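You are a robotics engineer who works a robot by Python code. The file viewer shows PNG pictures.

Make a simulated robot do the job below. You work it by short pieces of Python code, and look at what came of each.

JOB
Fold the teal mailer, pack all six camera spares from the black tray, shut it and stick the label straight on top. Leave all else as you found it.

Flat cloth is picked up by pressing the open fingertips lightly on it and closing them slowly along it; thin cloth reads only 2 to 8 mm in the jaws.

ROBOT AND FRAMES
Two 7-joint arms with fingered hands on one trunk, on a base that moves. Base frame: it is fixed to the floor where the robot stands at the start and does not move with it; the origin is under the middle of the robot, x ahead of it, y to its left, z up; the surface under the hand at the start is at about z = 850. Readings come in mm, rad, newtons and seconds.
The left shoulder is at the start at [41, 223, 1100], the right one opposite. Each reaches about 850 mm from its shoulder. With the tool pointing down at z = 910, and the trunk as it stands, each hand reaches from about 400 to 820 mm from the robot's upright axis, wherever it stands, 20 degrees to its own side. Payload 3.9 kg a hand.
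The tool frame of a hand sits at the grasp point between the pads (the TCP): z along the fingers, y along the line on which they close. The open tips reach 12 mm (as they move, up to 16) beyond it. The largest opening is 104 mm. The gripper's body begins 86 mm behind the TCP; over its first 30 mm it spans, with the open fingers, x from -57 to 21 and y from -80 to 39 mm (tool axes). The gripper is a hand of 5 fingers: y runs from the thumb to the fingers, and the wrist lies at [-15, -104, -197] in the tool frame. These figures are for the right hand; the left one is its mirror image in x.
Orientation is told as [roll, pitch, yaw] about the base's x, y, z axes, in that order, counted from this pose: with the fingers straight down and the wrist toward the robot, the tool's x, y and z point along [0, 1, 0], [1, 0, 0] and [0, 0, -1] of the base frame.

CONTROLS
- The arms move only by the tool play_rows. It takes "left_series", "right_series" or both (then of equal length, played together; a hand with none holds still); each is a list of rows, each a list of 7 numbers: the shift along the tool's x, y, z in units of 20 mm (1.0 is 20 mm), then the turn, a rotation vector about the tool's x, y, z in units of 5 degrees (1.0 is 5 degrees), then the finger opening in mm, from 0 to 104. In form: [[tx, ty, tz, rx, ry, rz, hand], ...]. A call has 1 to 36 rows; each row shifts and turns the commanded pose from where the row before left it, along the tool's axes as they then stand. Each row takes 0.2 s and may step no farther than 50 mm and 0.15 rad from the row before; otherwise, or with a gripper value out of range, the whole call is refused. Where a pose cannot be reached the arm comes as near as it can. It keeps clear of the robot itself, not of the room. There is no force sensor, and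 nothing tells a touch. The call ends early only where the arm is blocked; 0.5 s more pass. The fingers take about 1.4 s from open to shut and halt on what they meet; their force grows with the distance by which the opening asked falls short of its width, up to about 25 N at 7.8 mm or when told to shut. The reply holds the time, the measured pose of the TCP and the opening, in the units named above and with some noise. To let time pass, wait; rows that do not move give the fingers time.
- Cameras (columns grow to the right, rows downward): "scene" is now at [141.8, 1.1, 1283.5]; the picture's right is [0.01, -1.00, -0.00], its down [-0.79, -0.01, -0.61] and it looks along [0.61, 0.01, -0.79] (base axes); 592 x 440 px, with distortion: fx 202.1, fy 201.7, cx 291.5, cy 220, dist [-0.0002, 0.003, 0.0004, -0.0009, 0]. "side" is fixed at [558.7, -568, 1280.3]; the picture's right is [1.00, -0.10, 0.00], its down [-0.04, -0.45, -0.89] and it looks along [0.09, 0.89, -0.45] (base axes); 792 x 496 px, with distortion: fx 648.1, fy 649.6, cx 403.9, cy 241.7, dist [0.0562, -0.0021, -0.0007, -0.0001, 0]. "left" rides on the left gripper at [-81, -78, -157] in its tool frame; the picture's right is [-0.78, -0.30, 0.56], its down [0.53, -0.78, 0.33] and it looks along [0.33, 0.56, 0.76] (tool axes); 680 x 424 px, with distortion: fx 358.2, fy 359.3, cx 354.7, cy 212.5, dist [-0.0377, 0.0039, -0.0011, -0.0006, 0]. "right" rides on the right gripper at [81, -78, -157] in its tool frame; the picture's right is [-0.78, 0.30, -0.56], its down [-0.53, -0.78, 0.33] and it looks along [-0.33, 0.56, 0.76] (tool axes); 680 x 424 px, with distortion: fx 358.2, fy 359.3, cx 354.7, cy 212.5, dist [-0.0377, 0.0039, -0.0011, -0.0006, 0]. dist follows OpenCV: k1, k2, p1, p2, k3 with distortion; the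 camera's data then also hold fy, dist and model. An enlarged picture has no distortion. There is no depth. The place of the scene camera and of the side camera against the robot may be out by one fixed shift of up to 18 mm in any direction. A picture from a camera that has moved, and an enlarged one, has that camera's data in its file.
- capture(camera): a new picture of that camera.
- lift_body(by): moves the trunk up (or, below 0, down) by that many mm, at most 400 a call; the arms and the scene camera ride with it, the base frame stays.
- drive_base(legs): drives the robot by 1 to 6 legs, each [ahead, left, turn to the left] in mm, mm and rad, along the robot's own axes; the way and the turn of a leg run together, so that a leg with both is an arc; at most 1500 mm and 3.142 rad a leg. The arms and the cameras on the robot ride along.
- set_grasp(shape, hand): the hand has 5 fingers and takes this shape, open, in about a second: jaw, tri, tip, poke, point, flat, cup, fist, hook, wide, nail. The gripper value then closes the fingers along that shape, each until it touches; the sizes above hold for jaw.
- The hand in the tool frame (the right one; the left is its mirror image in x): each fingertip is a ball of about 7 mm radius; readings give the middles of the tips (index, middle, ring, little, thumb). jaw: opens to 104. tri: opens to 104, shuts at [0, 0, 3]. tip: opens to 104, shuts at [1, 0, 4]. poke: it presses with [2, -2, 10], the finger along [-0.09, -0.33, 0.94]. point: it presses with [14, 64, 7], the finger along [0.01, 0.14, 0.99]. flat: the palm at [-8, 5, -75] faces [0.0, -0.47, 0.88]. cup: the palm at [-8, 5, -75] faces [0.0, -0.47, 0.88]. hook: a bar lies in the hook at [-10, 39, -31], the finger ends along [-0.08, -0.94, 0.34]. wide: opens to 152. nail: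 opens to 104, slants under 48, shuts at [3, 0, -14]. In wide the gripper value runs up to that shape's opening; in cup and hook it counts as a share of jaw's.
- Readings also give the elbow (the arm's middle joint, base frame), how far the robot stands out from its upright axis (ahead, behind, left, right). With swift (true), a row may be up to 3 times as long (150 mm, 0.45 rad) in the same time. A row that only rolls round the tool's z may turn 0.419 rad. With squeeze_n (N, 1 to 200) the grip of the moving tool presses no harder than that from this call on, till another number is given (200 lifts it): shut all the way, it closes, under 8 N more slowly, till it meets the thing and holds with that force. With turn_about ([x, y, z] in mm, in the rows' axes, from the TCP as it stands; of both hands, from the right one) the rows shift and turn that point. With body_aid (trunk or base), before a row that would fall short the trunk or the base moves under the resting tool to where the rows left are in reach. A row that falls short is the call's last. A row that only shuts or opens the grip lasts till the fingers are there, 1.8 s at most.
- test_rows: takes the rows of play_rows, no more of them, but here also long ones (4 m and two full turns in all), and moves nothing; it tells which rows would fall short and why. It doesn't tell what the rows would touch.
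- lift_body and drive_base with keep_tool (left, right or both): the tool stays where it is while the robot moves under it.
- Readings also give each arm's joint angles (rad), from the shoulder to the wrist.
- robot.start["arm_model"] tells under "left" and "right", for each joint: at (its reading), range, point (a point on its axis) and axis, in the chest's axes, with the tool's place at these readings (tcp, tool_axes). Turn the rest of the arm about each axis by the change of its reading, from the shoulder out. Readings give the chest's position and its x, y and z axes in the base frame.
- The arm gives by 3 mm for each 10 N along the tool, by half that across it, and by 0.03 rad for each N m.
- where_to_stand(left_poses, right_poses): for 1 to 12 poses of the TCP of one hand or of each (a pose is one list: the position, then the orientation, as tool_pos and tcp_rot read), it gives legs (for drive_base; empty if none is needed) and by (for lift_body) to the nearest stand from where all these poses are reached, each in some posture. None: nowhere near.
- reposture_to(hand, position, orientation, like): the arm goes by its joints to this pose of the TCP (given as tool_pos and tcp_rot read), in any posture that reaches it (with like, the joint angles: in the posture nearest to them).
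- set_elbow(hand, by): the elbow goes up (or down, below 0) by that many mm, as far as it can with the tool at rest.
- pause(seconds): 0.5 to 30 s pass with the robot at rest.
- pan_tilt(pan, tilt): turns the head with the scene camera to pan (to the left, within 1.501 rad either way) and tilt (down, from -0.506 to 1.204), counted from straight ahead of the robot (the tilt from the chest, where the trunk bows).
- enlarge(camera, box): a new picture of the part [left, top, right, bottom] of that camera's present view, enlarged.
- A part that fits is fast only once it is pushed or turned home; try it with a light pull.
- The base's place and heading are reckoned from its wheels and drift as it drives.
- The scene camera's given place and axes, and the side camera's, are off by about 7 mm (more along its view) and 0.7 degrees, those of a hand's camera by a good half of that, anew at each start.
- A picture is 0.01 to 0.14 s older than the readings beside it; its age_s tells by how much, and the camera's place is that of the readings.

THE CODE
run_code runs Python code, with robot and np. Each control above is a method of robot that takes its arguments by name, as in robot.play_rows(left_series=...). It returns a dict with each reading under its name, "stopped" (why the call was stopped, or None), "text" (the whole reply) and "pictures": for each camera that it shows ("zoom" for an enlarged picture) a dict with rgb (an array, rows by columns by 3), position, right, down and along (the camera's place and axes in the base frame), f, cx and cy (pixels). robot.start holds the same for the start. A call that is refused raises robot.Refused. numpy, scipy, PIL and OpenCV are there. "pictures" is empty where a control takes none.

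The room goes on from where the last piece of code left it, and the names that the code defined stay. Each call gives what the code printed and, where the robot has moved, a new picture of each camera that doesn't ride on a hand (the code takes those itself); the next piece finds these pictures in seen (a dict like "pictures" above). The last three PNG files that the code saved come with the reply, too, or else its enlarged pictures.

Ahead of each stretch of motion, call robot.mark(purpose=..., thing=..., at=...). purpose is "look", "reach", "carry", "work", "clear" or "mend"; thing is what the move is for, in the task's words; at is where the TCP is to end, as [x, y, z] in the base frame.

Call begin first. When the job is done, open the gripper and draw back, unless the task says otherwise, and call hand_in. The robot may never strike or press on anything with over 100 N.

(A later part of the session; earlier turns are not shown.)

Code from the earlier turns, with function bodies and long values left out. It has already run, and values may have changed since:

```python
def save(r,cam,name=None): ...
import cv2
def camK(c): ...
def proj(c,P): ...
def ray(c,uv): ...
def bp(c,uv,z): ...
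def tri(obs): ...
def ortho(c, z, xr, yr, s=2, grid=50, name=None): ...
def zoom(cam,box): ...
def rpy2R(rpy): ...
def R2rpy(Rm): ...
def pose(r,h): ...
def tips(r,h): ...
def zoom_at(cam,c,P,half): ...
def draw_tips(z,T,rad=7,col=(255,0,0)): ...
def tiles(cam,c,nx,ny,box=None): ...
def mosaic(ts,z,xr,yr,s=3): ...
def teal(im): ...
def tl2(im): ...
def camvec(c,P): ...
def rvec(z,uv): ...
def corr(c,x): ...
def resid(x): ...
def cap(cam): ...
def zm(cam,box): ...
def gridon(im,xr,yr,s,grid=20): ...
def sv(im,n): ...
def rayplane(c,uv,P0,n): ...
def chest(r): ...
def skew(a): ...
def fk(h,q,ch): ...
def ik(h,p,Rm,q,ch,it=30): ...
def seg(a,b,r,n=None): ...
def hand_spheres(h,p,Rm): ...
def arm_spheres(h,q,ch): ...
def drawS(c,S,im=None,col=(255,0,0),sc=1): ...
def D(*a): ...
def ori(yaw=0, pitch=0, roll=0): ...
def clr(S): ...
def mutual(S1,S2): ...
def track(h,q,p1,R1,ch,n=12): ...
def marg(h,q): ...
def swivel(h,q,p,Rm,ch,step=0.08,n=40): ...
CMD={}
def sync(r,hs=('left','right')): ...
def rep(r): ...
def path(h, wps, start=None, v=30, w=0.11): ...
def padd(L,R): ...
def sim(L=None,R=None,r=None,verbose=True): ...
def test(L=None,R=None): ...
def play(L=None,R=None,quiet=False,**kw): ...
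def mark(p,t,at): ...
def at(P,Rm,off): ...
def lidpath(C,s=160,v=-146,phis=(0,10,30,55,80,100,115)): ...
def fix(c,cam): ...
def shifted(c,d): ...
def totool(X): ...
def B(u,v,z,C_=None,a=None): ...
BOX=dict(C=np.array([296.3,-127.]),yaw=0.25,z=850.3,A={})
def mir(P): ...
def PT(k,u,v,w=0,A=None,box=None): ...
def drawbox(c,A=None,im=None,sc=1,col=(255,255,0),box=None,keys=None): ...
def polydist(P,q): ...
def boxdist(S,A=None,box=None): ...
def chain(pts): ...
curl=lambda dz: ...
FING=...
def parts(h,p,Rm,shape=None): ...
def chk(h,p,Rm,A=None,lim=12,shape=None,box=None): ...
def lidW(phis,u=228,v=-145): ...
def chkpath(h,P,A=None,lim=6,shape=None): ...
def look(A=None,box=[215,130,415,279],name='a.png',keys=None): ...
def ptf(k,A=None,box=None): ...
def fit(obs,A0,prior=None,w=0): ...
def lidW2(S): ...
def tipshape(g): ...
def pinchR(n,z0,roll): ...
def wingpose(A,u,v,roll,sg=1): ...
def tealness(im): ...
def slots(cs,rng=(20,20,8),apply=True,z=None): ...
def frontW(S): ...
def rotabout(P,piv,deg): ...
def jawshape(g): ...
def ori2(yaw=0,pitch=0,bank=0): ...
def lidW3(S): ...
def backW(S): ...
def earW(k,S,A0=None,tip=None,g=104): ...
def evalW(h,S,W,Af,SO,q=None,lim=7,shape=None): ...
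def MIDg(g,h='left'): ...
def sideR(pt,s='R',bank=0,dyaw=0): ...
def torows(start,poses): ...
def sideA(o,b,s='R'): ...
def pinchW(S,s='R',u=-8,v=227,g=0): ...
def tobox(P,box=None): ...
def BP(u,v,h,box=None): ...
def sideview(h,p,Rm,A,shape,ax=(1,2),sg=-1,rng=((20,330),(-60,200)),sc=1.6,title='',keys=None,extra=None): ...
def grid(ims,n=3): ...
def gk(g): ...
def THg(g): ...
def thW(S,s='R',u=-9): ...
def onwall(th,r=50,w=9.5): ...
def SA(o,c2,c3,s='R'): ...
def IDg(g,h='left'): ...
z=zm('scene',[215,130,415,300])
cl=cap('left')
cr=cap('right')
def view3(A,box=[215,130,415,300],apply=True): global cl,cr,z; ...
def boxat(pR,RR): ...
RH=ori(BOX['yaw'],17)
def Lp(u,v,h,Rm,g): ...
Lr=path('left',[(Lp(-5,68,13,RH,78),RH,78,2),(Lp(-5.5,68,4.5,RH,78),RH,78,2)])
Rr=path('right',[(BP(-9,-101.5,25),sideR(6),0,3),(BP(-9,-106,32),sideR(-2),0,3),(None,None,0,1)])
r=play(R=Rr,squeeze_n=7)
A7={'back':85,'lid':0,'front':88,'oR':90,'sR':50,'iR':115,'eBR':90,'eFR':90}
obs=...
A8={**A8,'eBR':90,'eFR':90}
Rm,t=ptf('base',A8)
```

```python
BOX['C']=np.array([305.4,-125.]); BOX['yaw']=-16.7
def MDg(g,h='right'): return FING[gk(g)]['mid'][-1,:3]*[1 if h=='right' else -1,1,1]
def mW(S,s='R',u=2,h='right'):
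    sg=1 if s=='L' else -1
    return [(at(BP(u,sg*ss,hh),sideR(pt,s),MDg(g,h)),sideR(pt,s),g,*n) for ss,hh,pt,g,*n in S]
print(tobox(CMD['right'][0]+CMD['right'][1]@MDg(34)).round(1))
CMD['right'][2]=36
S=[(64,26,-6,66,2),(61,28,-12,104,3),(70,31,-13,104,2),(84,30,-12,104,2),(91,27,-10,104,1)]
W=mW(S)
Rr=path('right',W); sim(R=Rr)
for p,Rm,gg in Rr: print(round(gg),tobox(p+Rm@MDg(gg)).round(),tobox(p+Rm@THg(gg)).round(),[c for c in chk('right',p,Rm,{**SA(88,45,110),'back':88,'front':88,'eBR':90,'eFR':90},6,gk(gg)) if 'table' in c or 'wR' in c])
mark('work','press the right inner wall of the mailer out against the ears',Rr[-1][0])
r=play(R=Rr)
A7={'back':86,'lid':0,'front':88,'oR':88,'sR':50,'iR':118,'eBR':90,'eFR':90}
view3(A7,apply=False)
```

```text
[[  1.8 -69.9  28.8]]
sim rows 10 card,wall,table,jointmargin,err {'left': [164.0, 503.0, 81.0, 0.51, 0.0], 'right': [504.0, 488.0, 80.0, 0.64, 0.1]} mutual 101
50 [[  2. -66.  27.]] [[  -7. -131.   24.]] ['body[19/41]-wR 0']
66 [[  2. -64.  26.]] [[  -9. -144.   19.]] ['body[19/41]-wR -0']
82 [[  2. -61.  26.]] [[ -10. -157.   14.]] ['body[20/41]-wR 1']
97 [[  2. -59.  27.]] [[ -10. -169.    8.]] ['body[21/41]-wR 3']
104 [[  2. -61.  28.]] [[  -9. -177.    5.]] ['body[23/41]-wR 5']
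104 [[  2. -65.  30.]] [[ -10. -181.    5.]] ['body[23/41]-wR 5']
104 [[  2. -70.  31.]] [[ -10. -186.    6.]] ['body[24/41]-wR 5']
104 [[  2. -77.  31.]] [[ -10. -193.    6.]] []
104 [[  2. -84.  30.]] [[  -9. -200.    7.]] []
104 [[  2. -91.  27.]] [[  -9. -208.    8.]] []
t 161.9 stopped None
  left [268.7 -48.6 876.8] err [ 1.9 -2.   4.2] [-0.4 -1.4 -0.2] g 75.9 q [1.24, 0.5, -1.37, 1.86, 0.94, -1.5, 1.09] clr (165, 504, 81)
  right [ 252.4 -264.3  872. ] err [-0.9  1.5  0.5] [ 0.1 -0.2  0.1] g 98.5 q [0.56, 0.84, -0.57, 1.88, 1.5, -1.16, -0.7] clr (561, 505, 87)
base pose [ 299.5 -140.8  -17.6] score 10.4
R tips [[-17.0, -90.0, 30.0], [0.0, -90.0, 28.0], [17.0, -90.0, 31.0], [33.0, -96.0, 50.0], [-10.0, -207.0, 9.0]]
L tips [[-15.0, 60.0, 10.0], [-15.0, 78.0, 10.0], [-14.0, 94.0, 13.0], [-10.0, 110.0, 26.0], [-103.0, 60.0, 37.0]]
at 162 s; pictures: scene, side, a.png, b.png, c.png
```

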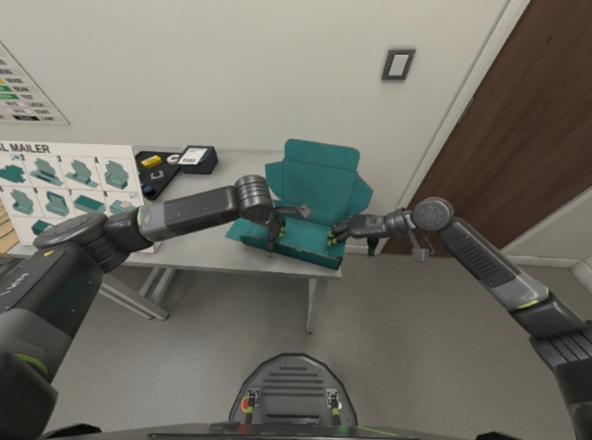

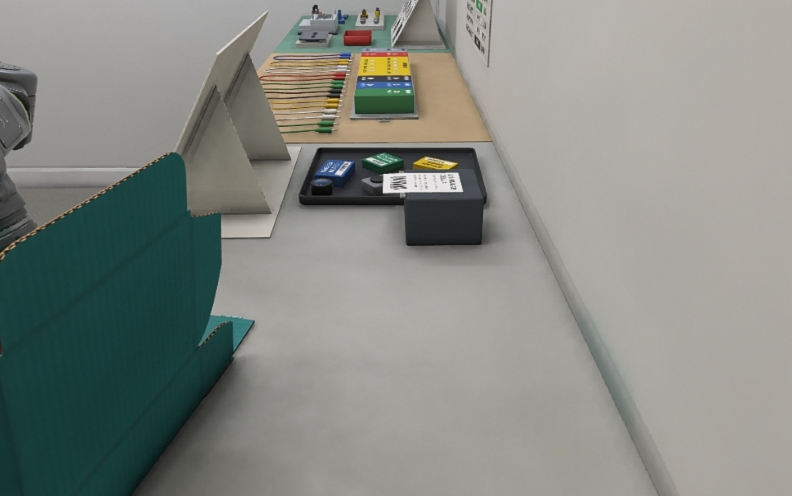

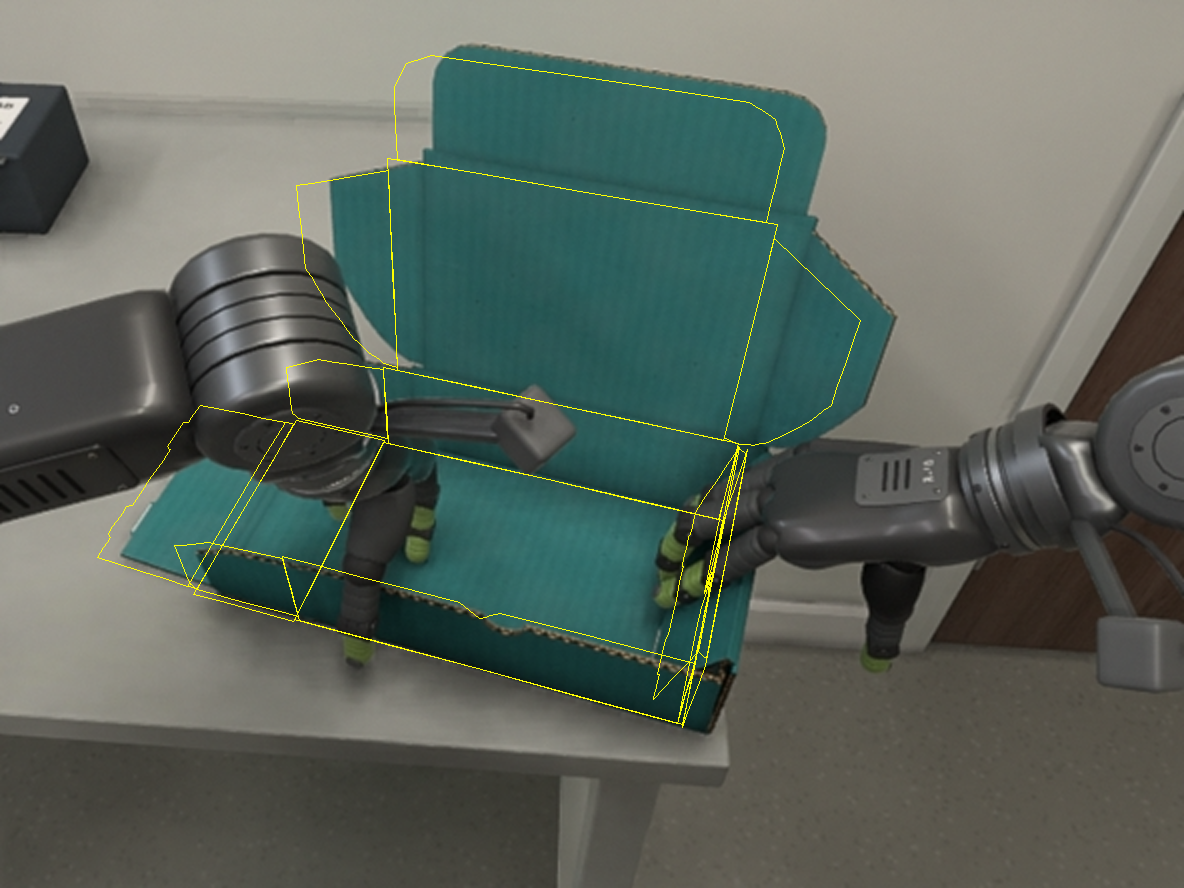

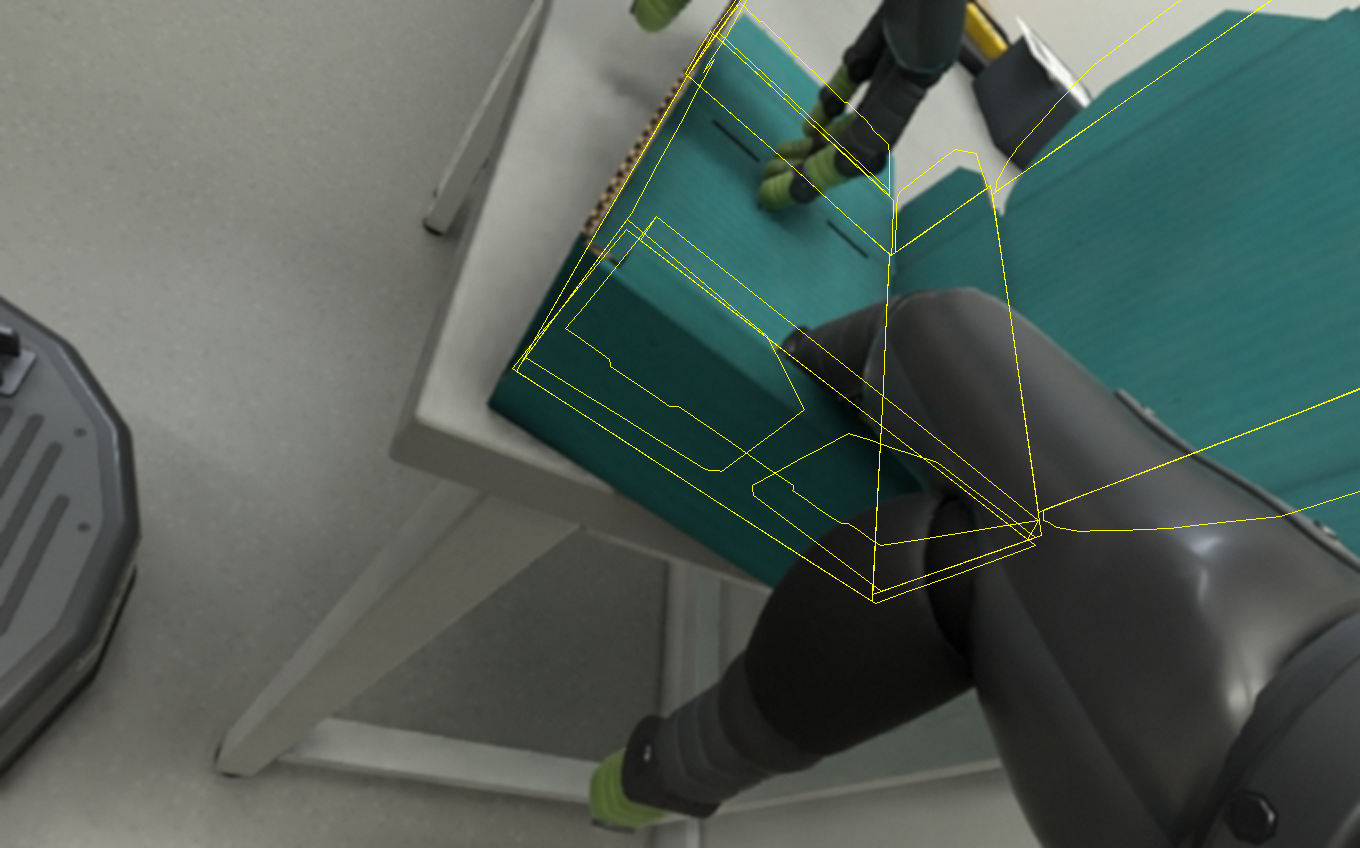

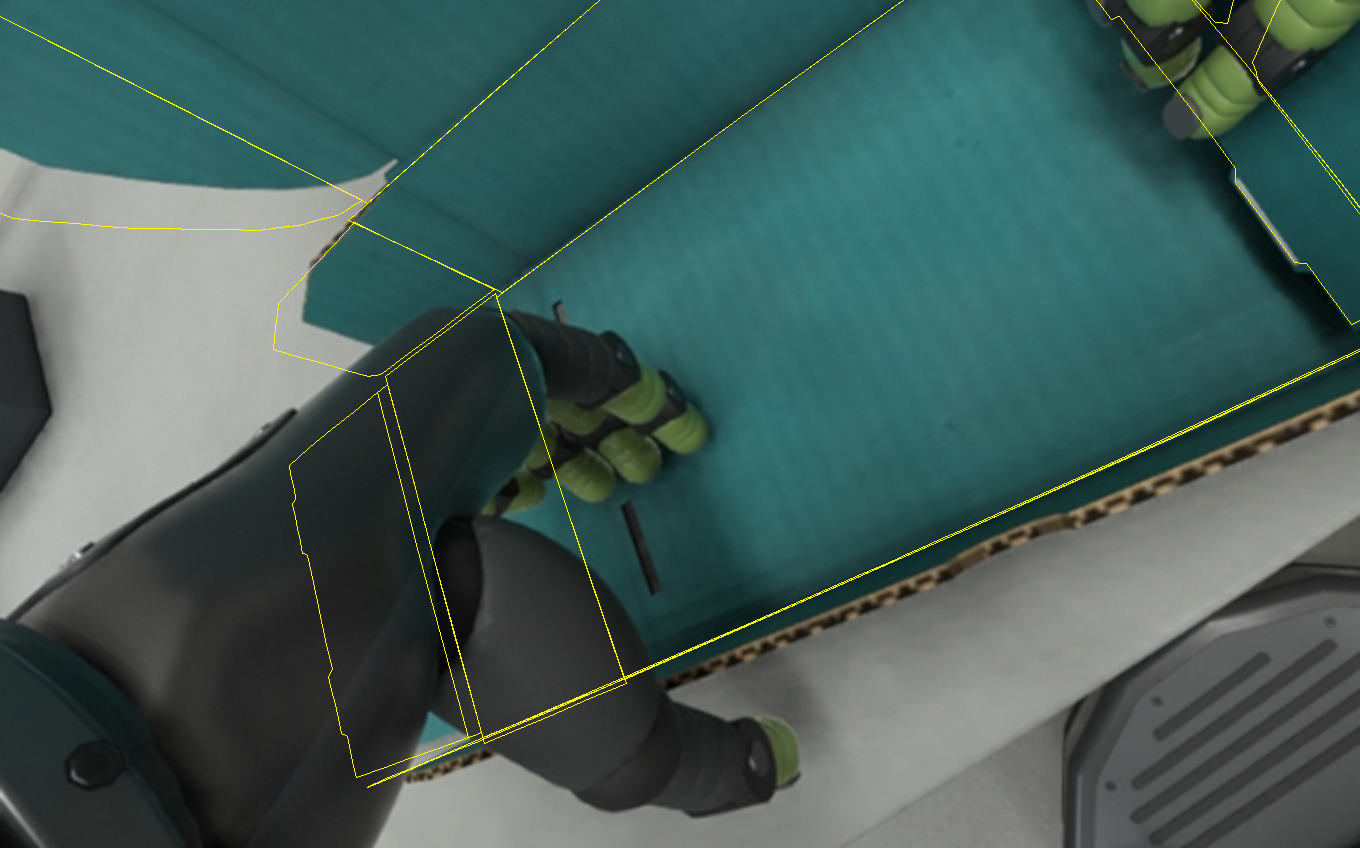

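```python
slots([z,cl,cr]); print(tobox(tips(r,'right')).round())
S=[(76,32,-5,70,3),(78,33,-1,34,3)]
W=mW(S)+[(BP(-9,-108,33),sideR(0),0,3),(None,None,0,2)]
Rr=path('right',W); sim(R=Rr)
for p,Rm,gg in Rr: print(round(gg),tobox(p).round(),tobox(p+Rm@MDg(gg)).round(),tobox(p+Rm@THg(gg)).round(),[c for c in chk('right',p,Rm,{**SA(88,45,110),'back':85,'front':85,'eBR':90,'eFR':90},6,gk(gg)) if 'table' in c or 'wR' in c])
mark('work','press the right inner wall of the mailer out against the ears',Rr[-1][0])
r=play(R=Rr,squeeze_n=200)
A7={'back':85,'lid':0,'front':85,'oR':90,'sR':60,'iR':115,'eBR':90,'eFR':90}
view3(A7,apply=True)
```

```text
base pose [ 299.5 -140.8  -17.6] score 10.4
[[ -15.  -74.   30.]
 [   2.  -73.   28.]
 [  19.  -73.   31.]
 [  35.  -78.   50.]
 [  -6. -190.    9.]]
sim rows 11 card,wall,table,jointmargin,err {'left': [165.0, 504.0, 81.0, 0.5, 0.0], 'right': [519.0, 495.0, 88.0, 0.62, 0.0]} mutual 103
95 [[  -7. -129.   24.]] [[  4. -75.  29.]] [[  -7. -183.   14.]] []
83 [[  -8. -124.   29.]] [[  3. -75.  31.]] [[  -8. -172.   21.]] []
70 [[  -9. -118.   32.]] [[  2. -76.  32.]] [[  -9. -161.   26.]] []
58 [[ -10. -112.   34.]] [[  2. -76.  33.]] [[ -10. -148.   29.]] []
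46 [[  -9. -105.   36.]] [[  2. -75.  33.]] [[  -9. -136.   32.]] []
34 [[  -9. -102.   37.]] [[  2. -78.  33.]] [[  -9. -127.   33.]] []
20 [[  -9. -104.   36.]] [[  2. -87.  32.]] [[  -9. -122.   33.]] []
6 [[  -9. -106.   34.]] [[  2. -96.  30.]] [[  -9. -117.   31.]] []
0 [[  -9. -108.   33.]] [[   2. -101.   29.]] [[  -9. -116.   30.]] []
0 [[  -9. -108.   33.]] [[   2. -101.   29.]] [[  -9. -116.   30.]] []
0 [[  -9. -108.   33.]] [[   2. -101.   29.]] [[  -9. -116.   30.]] []
t 164.7 stopped None
  left [269.3 -50.  877. ] err [ 2.5 -3.4  4.4] [-0.2 -1.3 -0. ] g 76.2 q [1.24, 0.5, -1.37, 1.86, 0.93, -1.5, 1.09] clr (165, 504, 81)
  right [ 257.1 -242.1  885.3] err [-1.2 -1.   1.5] [-0.1 -0.1 -0. ] g 28.4 q [0.74, 0.74, -0.7, 1.9, 1.33, -1.33, -0.47] clr (524, 498, 95)
base pose [ 297.6 -142.5  -17.9] score 12.4
R tips [[-14.0, -85.0, 31.0], [4.0, -85.0, 32.0], [19.0, -64.0, 35.0], [34.0, -86.0, 48.0], [-9.0, -118.0, 35.0]]
L tips [[-11.0, 78.0, 10.0], [-14.0, 93.0, 9.0], [-13.0, 111.0, 14.0], [-9.0, 127.0, 26.0], [-101.0, 75.0, 37.0]]
at 165 s; pictures: scene, side, a.png, b.png, c.png
```

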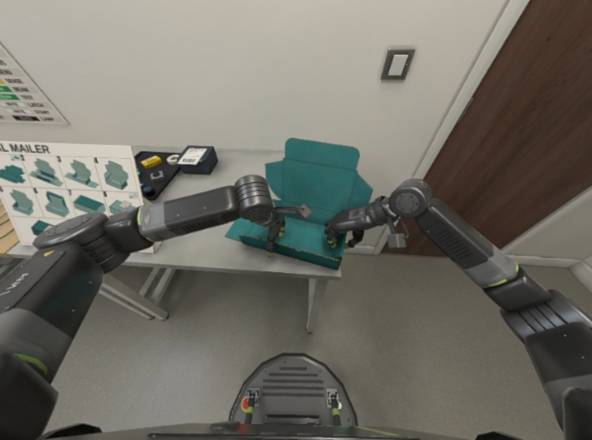

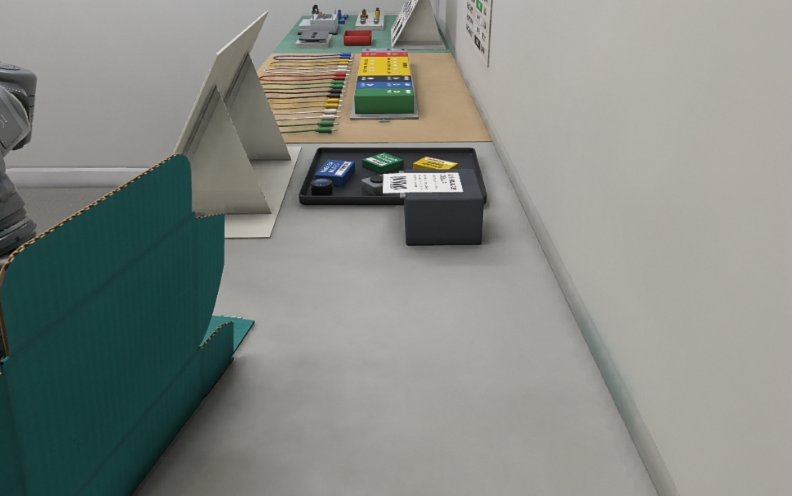

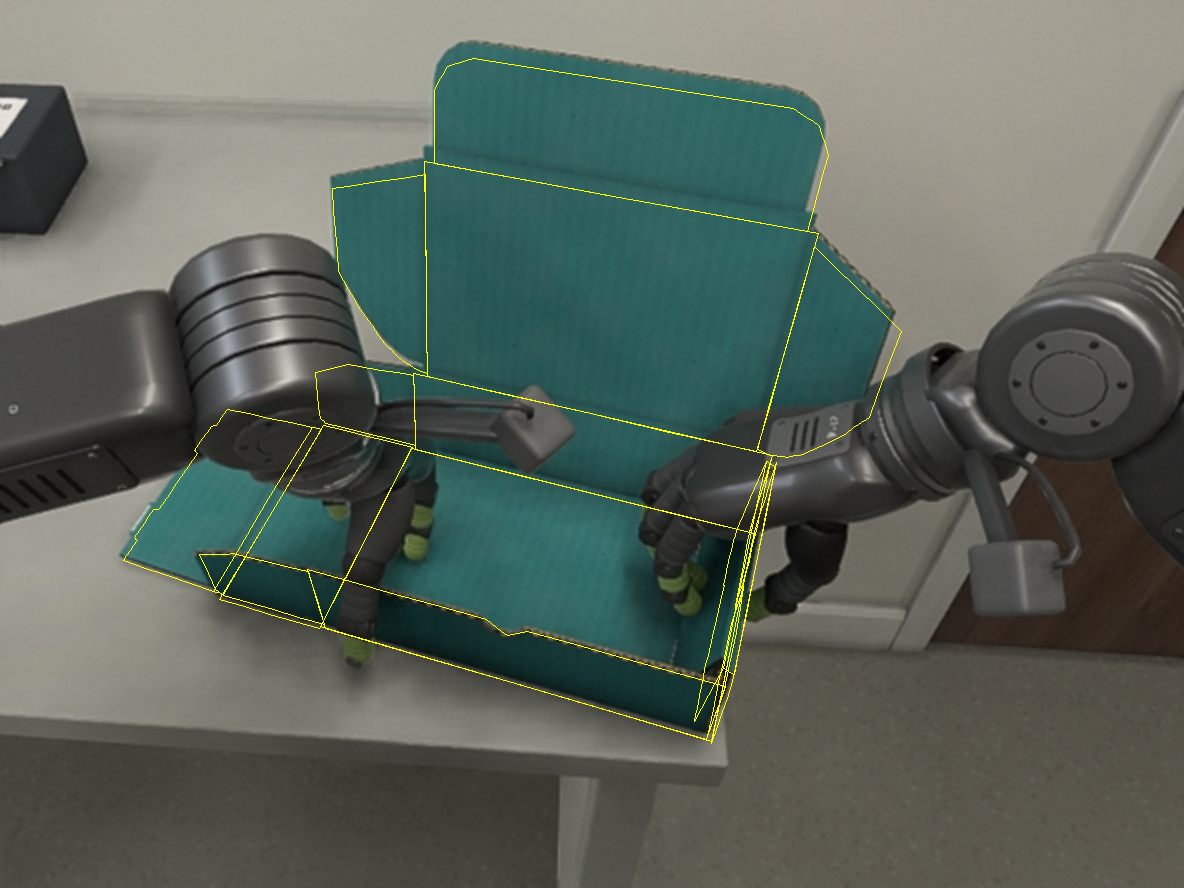

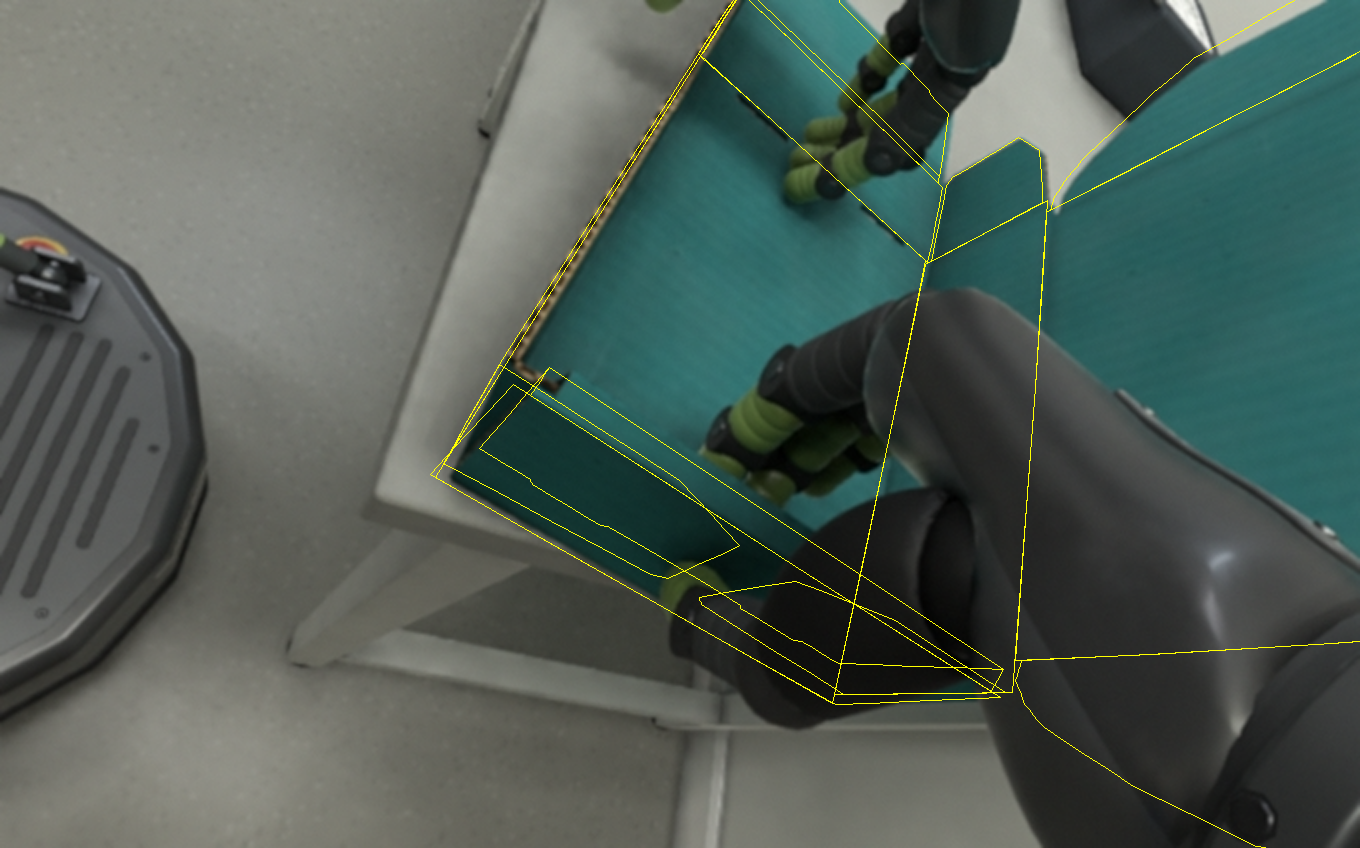

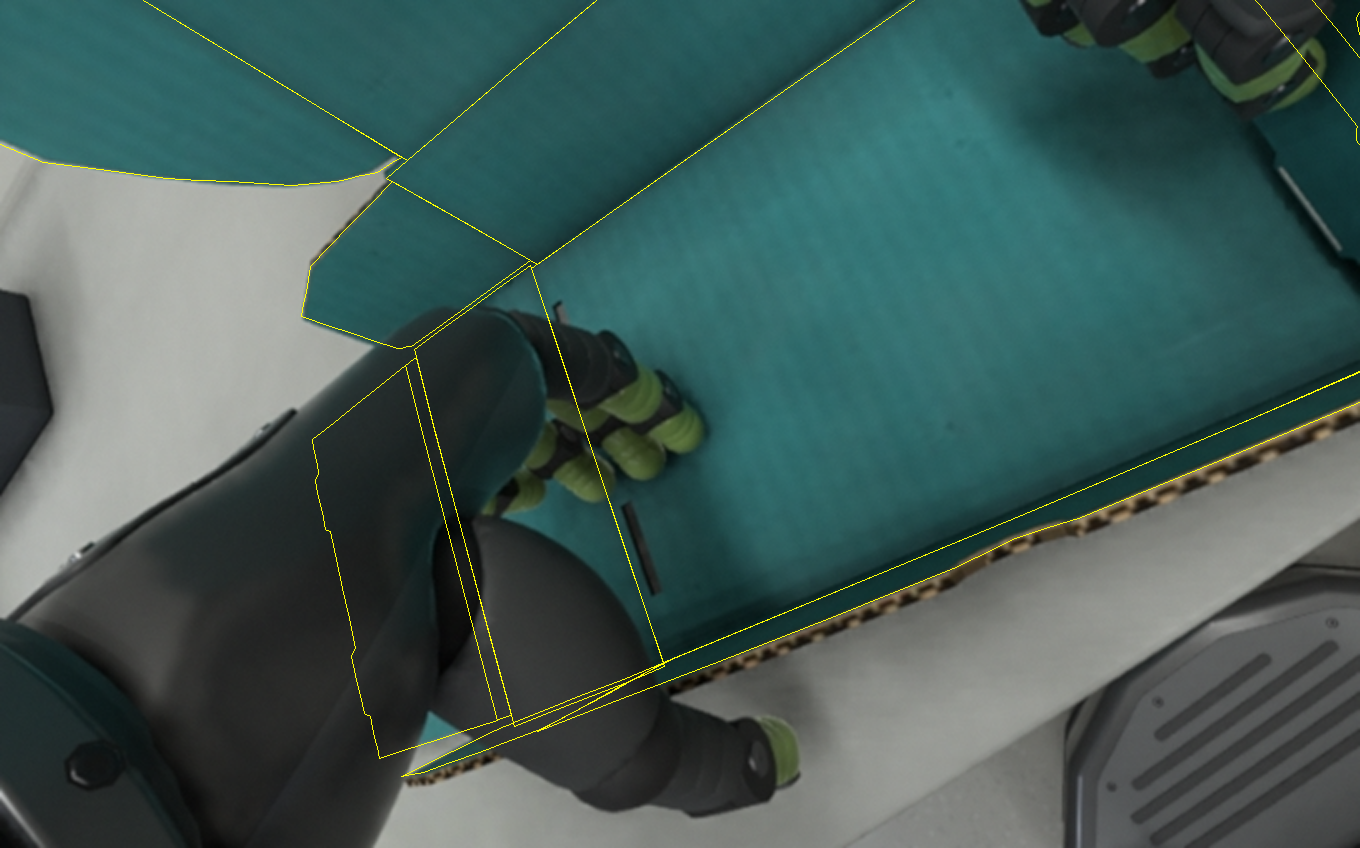

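```python
zr=zm('right',[210,150,330,260]); sv(cv2.resize(np.clip(zr['rgb']*1.8,0,255).astype(np.uint8),None,fx=2,fy=2,interpolation=cv2.INTER_CUBIC),'a.png')
zs=zm('scene',[305,222,360,275]); sv(cv2.resize(np.clip(zs['rgb']*1.6,0,255).astype(np.uint8),None,fx=2,fy=2,interpolation=cv2.INTER_CUBIC),'b.png')
zl=zm('left',[560,20,680,180]); sv(cv2.resize(np.clip(zl['rgb']*2.2,0,255).astype(np.uint8),None,fx=2,fy=2,interpolation=cv2.INTER_CUBIC),'c.png')
print(r['right_fingertips'])
```

```text
[[6.4, 22.6, 3.5], [-11.5, 21.7, 2.8], [-27.2, 42.9, -0.1], [-42.2, 21.1, -13.0], [1.1, -10.4, -0.2]]
at 165 s; pictures: a.png, b.png, c.png
```

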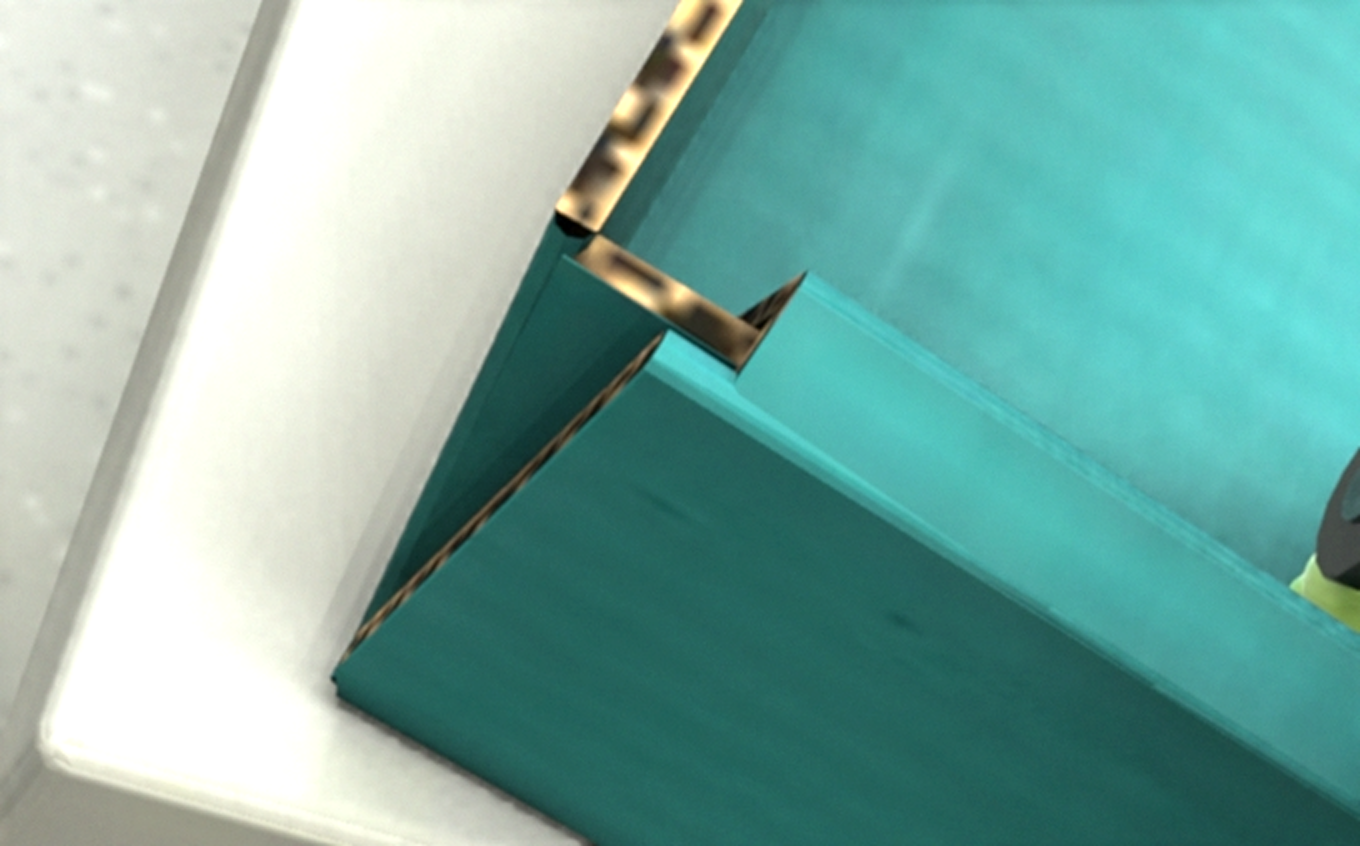

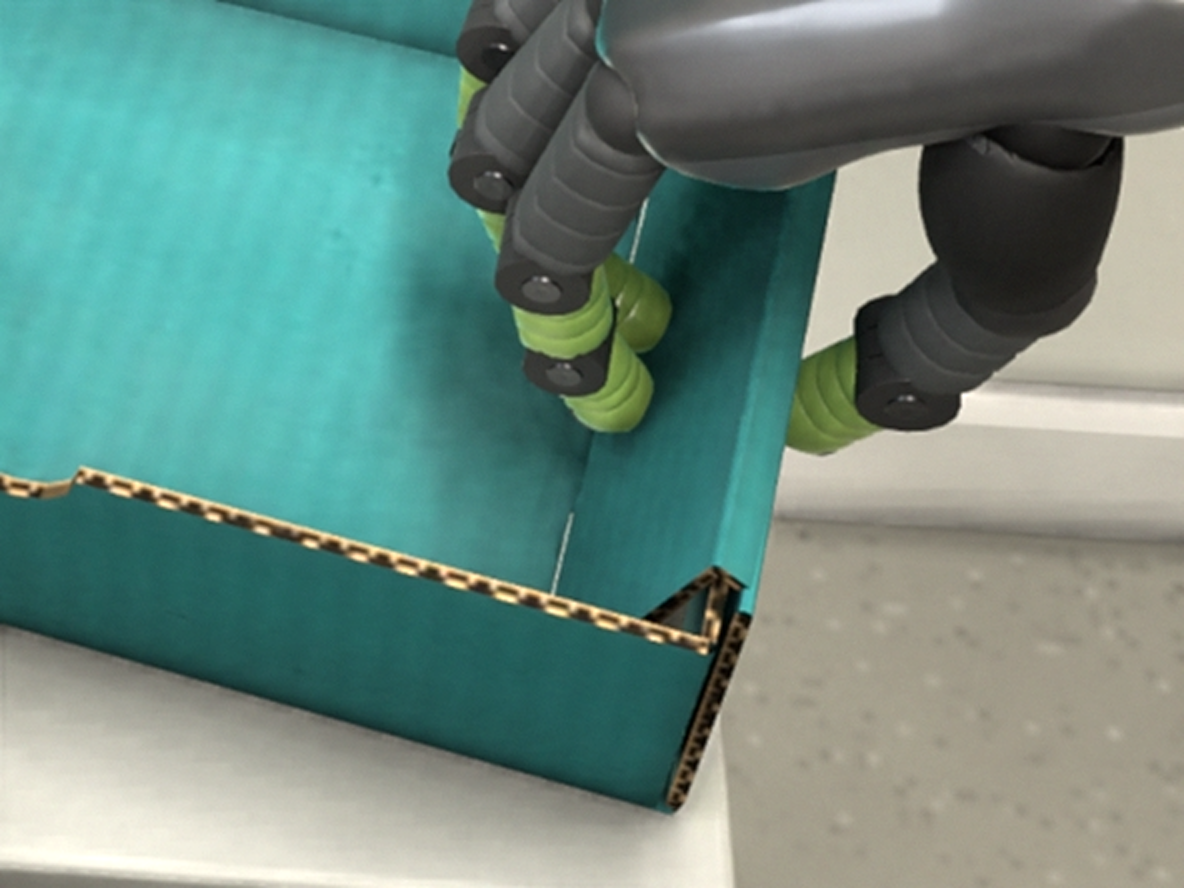

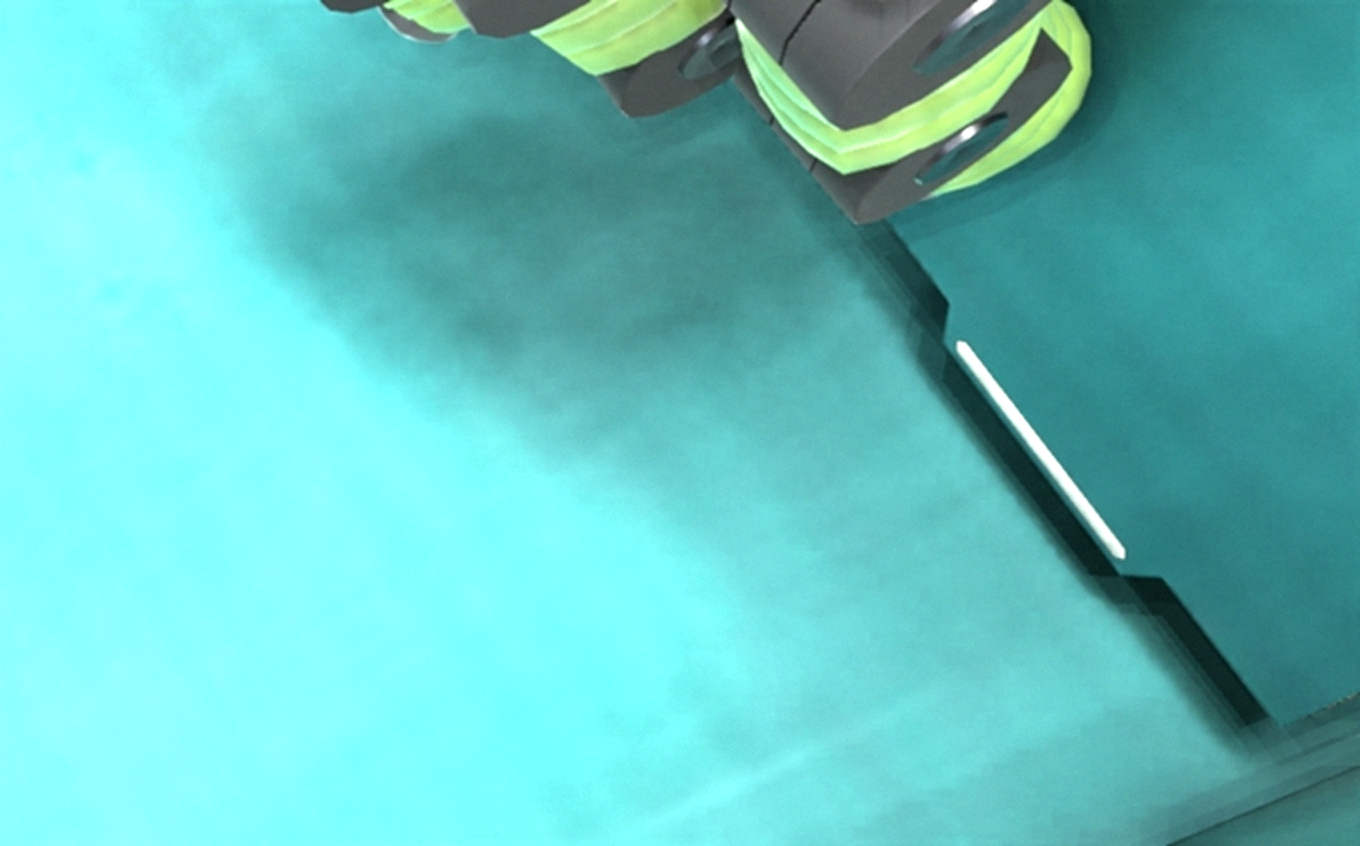

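```python
print(tobox(CMD['right'][0]).round(1))
p1=BP(-7,-105,16)
Rr=path('right',[(p1,sideR(0),0,5),(None,None,0,2)])
mark('work','press the right inner wall of the mailer out against the ears',p1)
r=play(R=Rr)
print(r['right_fingertips'])
z=zm('scene',[215,130,415,300]); cl=cap('left'); cr=cap('right'); slots([z,cl,cr],rng=(8,8,3))
print(tobox(tips(r,'right')).round())
zs=zm('scene',[305,222,360,275]); sv(cv2.resize(np.clip(zs['rgb']*1.6,0,255).astype(np.uint8),None,fx=2,fy=2,interpolation=cv2.INTER_CUBIC),'b.png')
sv(drawbox(z,A7,sc=2),'a.png')
```

```text
[[  -7.1 -105.9   33. ]]
t 166.6 stopped None
  left [267.8 -49.6 876.9] err [ 1.  -3.   4.3] [-0.1 -1.4 -0.1] g 76.1 q [1.24, 0.5, -1.37, 1.85, 0.93, -1.5, 1.09] clr (167, 506, 82)
  right [ 258.1 -242.2  879.3] err [-0.5 -1.9 12.5] [ 0.5 -0.8  0.4] g 23.7 q [0.73, 0.75, -0.7, 1.89, 1.32, -1.31, -0.48] clr (525, 499, 91)
[[6.2, 17.8, 3.1], [-11.3, 18.8, 1.4], [-27.5, 21.8, -0.8], [-41.9, 19.1, -13.3], [1.0, -8.4, 0.4]]
base pose [ 298.1 -142.3  -18. ] score 12.6
[[ -14.  -90.   26.]
 [   4.  -88.   27.]
 [  20.  -85.   30.]
 [  34.  -88.   42.]
 [  -8. -116.   28.]]
at 167 s; pictures: scene, side, b.png, a.png
```

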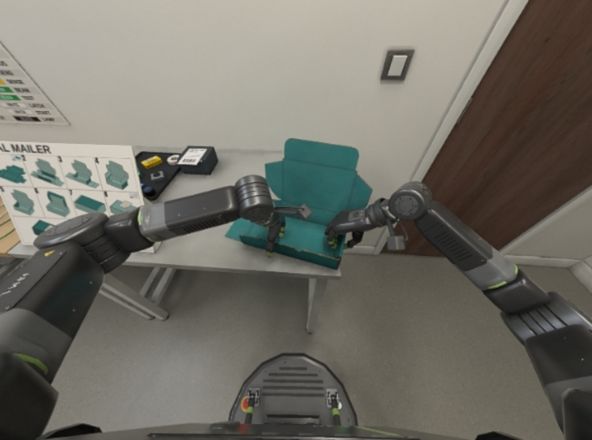

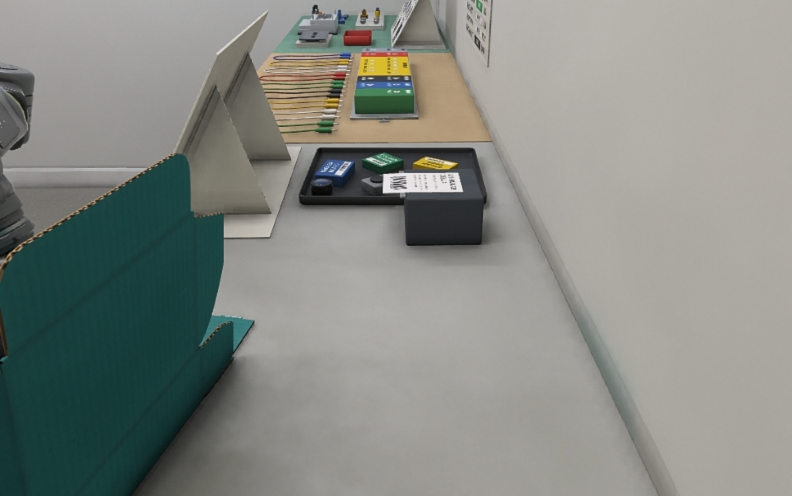

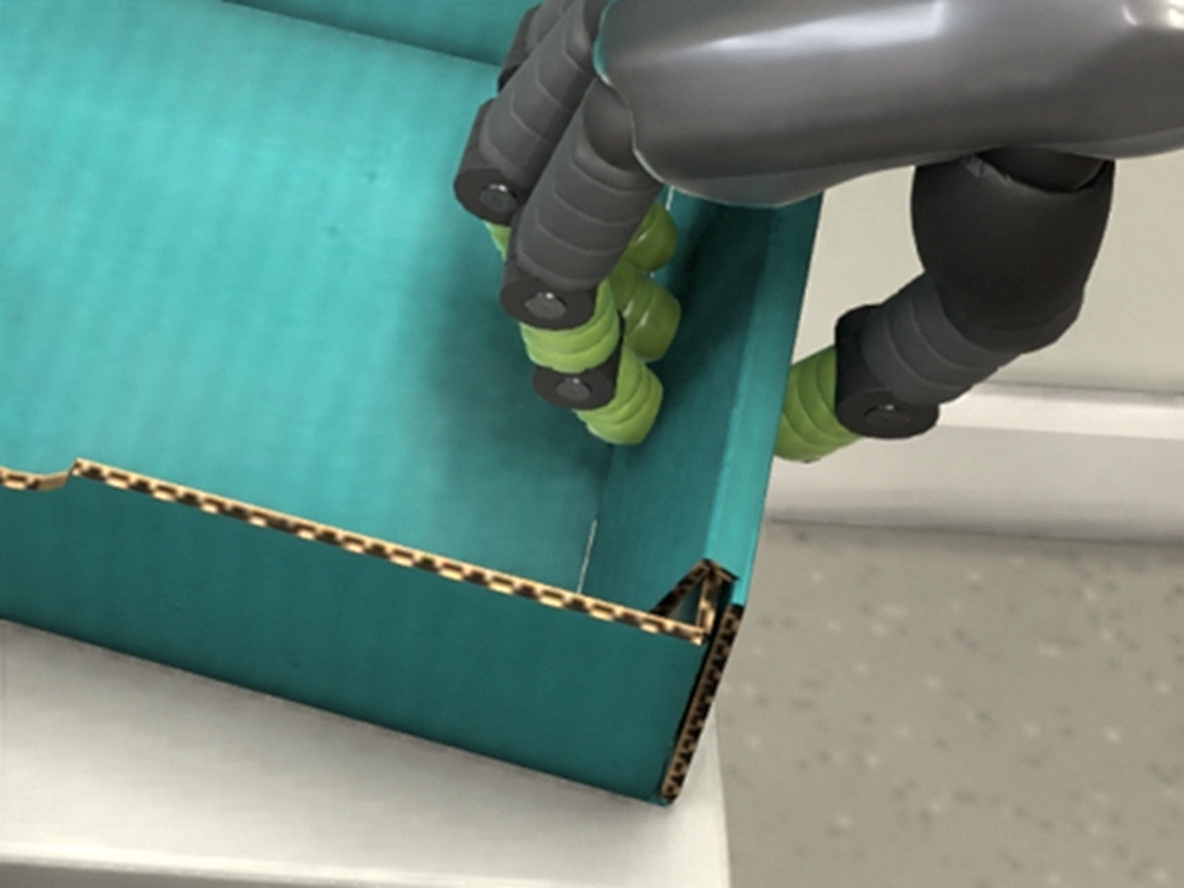

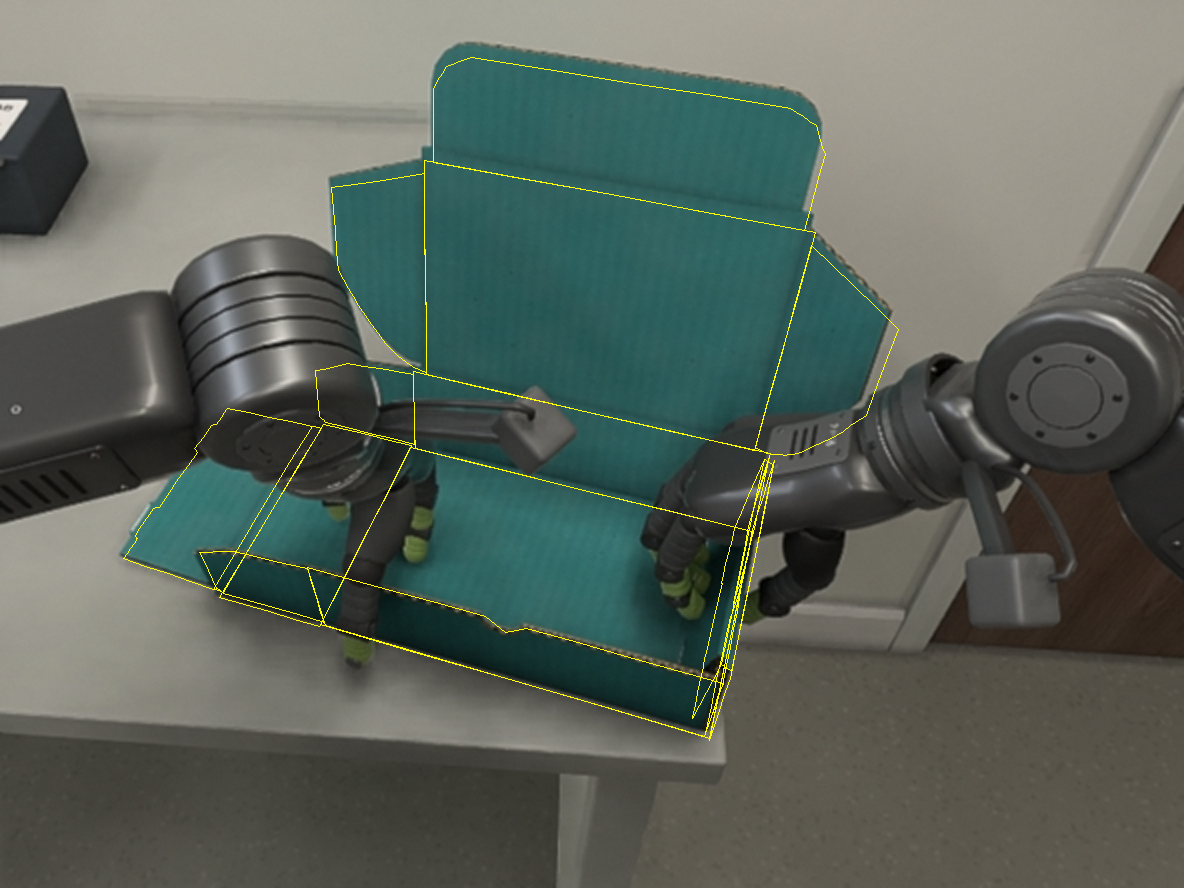

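```python
zr=zm('right',[210,150,330,260]); sv(cv2.resize(np.clip(zr['rgb']*1.8,0,255).astype(np.uint8),None,fx=2,fy=2,interpolation=cv2.INTER_CUBIC),'a.png')
zs=zm('scene',[328,246,350,272]); sv(cv2.resize(np.clip(zs['rgb']*2.0,0,255).astype(np.uint8),None,fx=2,fy=2,interpolation=cv2.INTER_CUBIC),'b.png')
zl=zm('left',[560,20,680,180]); sv(cv2.resize(np.clip(zl['rgb']*2.2,0,255).astype(np.uint8),None,fx=2,fy=2,interpolation=cv2.INTER_CUBIC),'c.png')
```

```text
at 167 s; pictures: a.png, b.png, c.png
```

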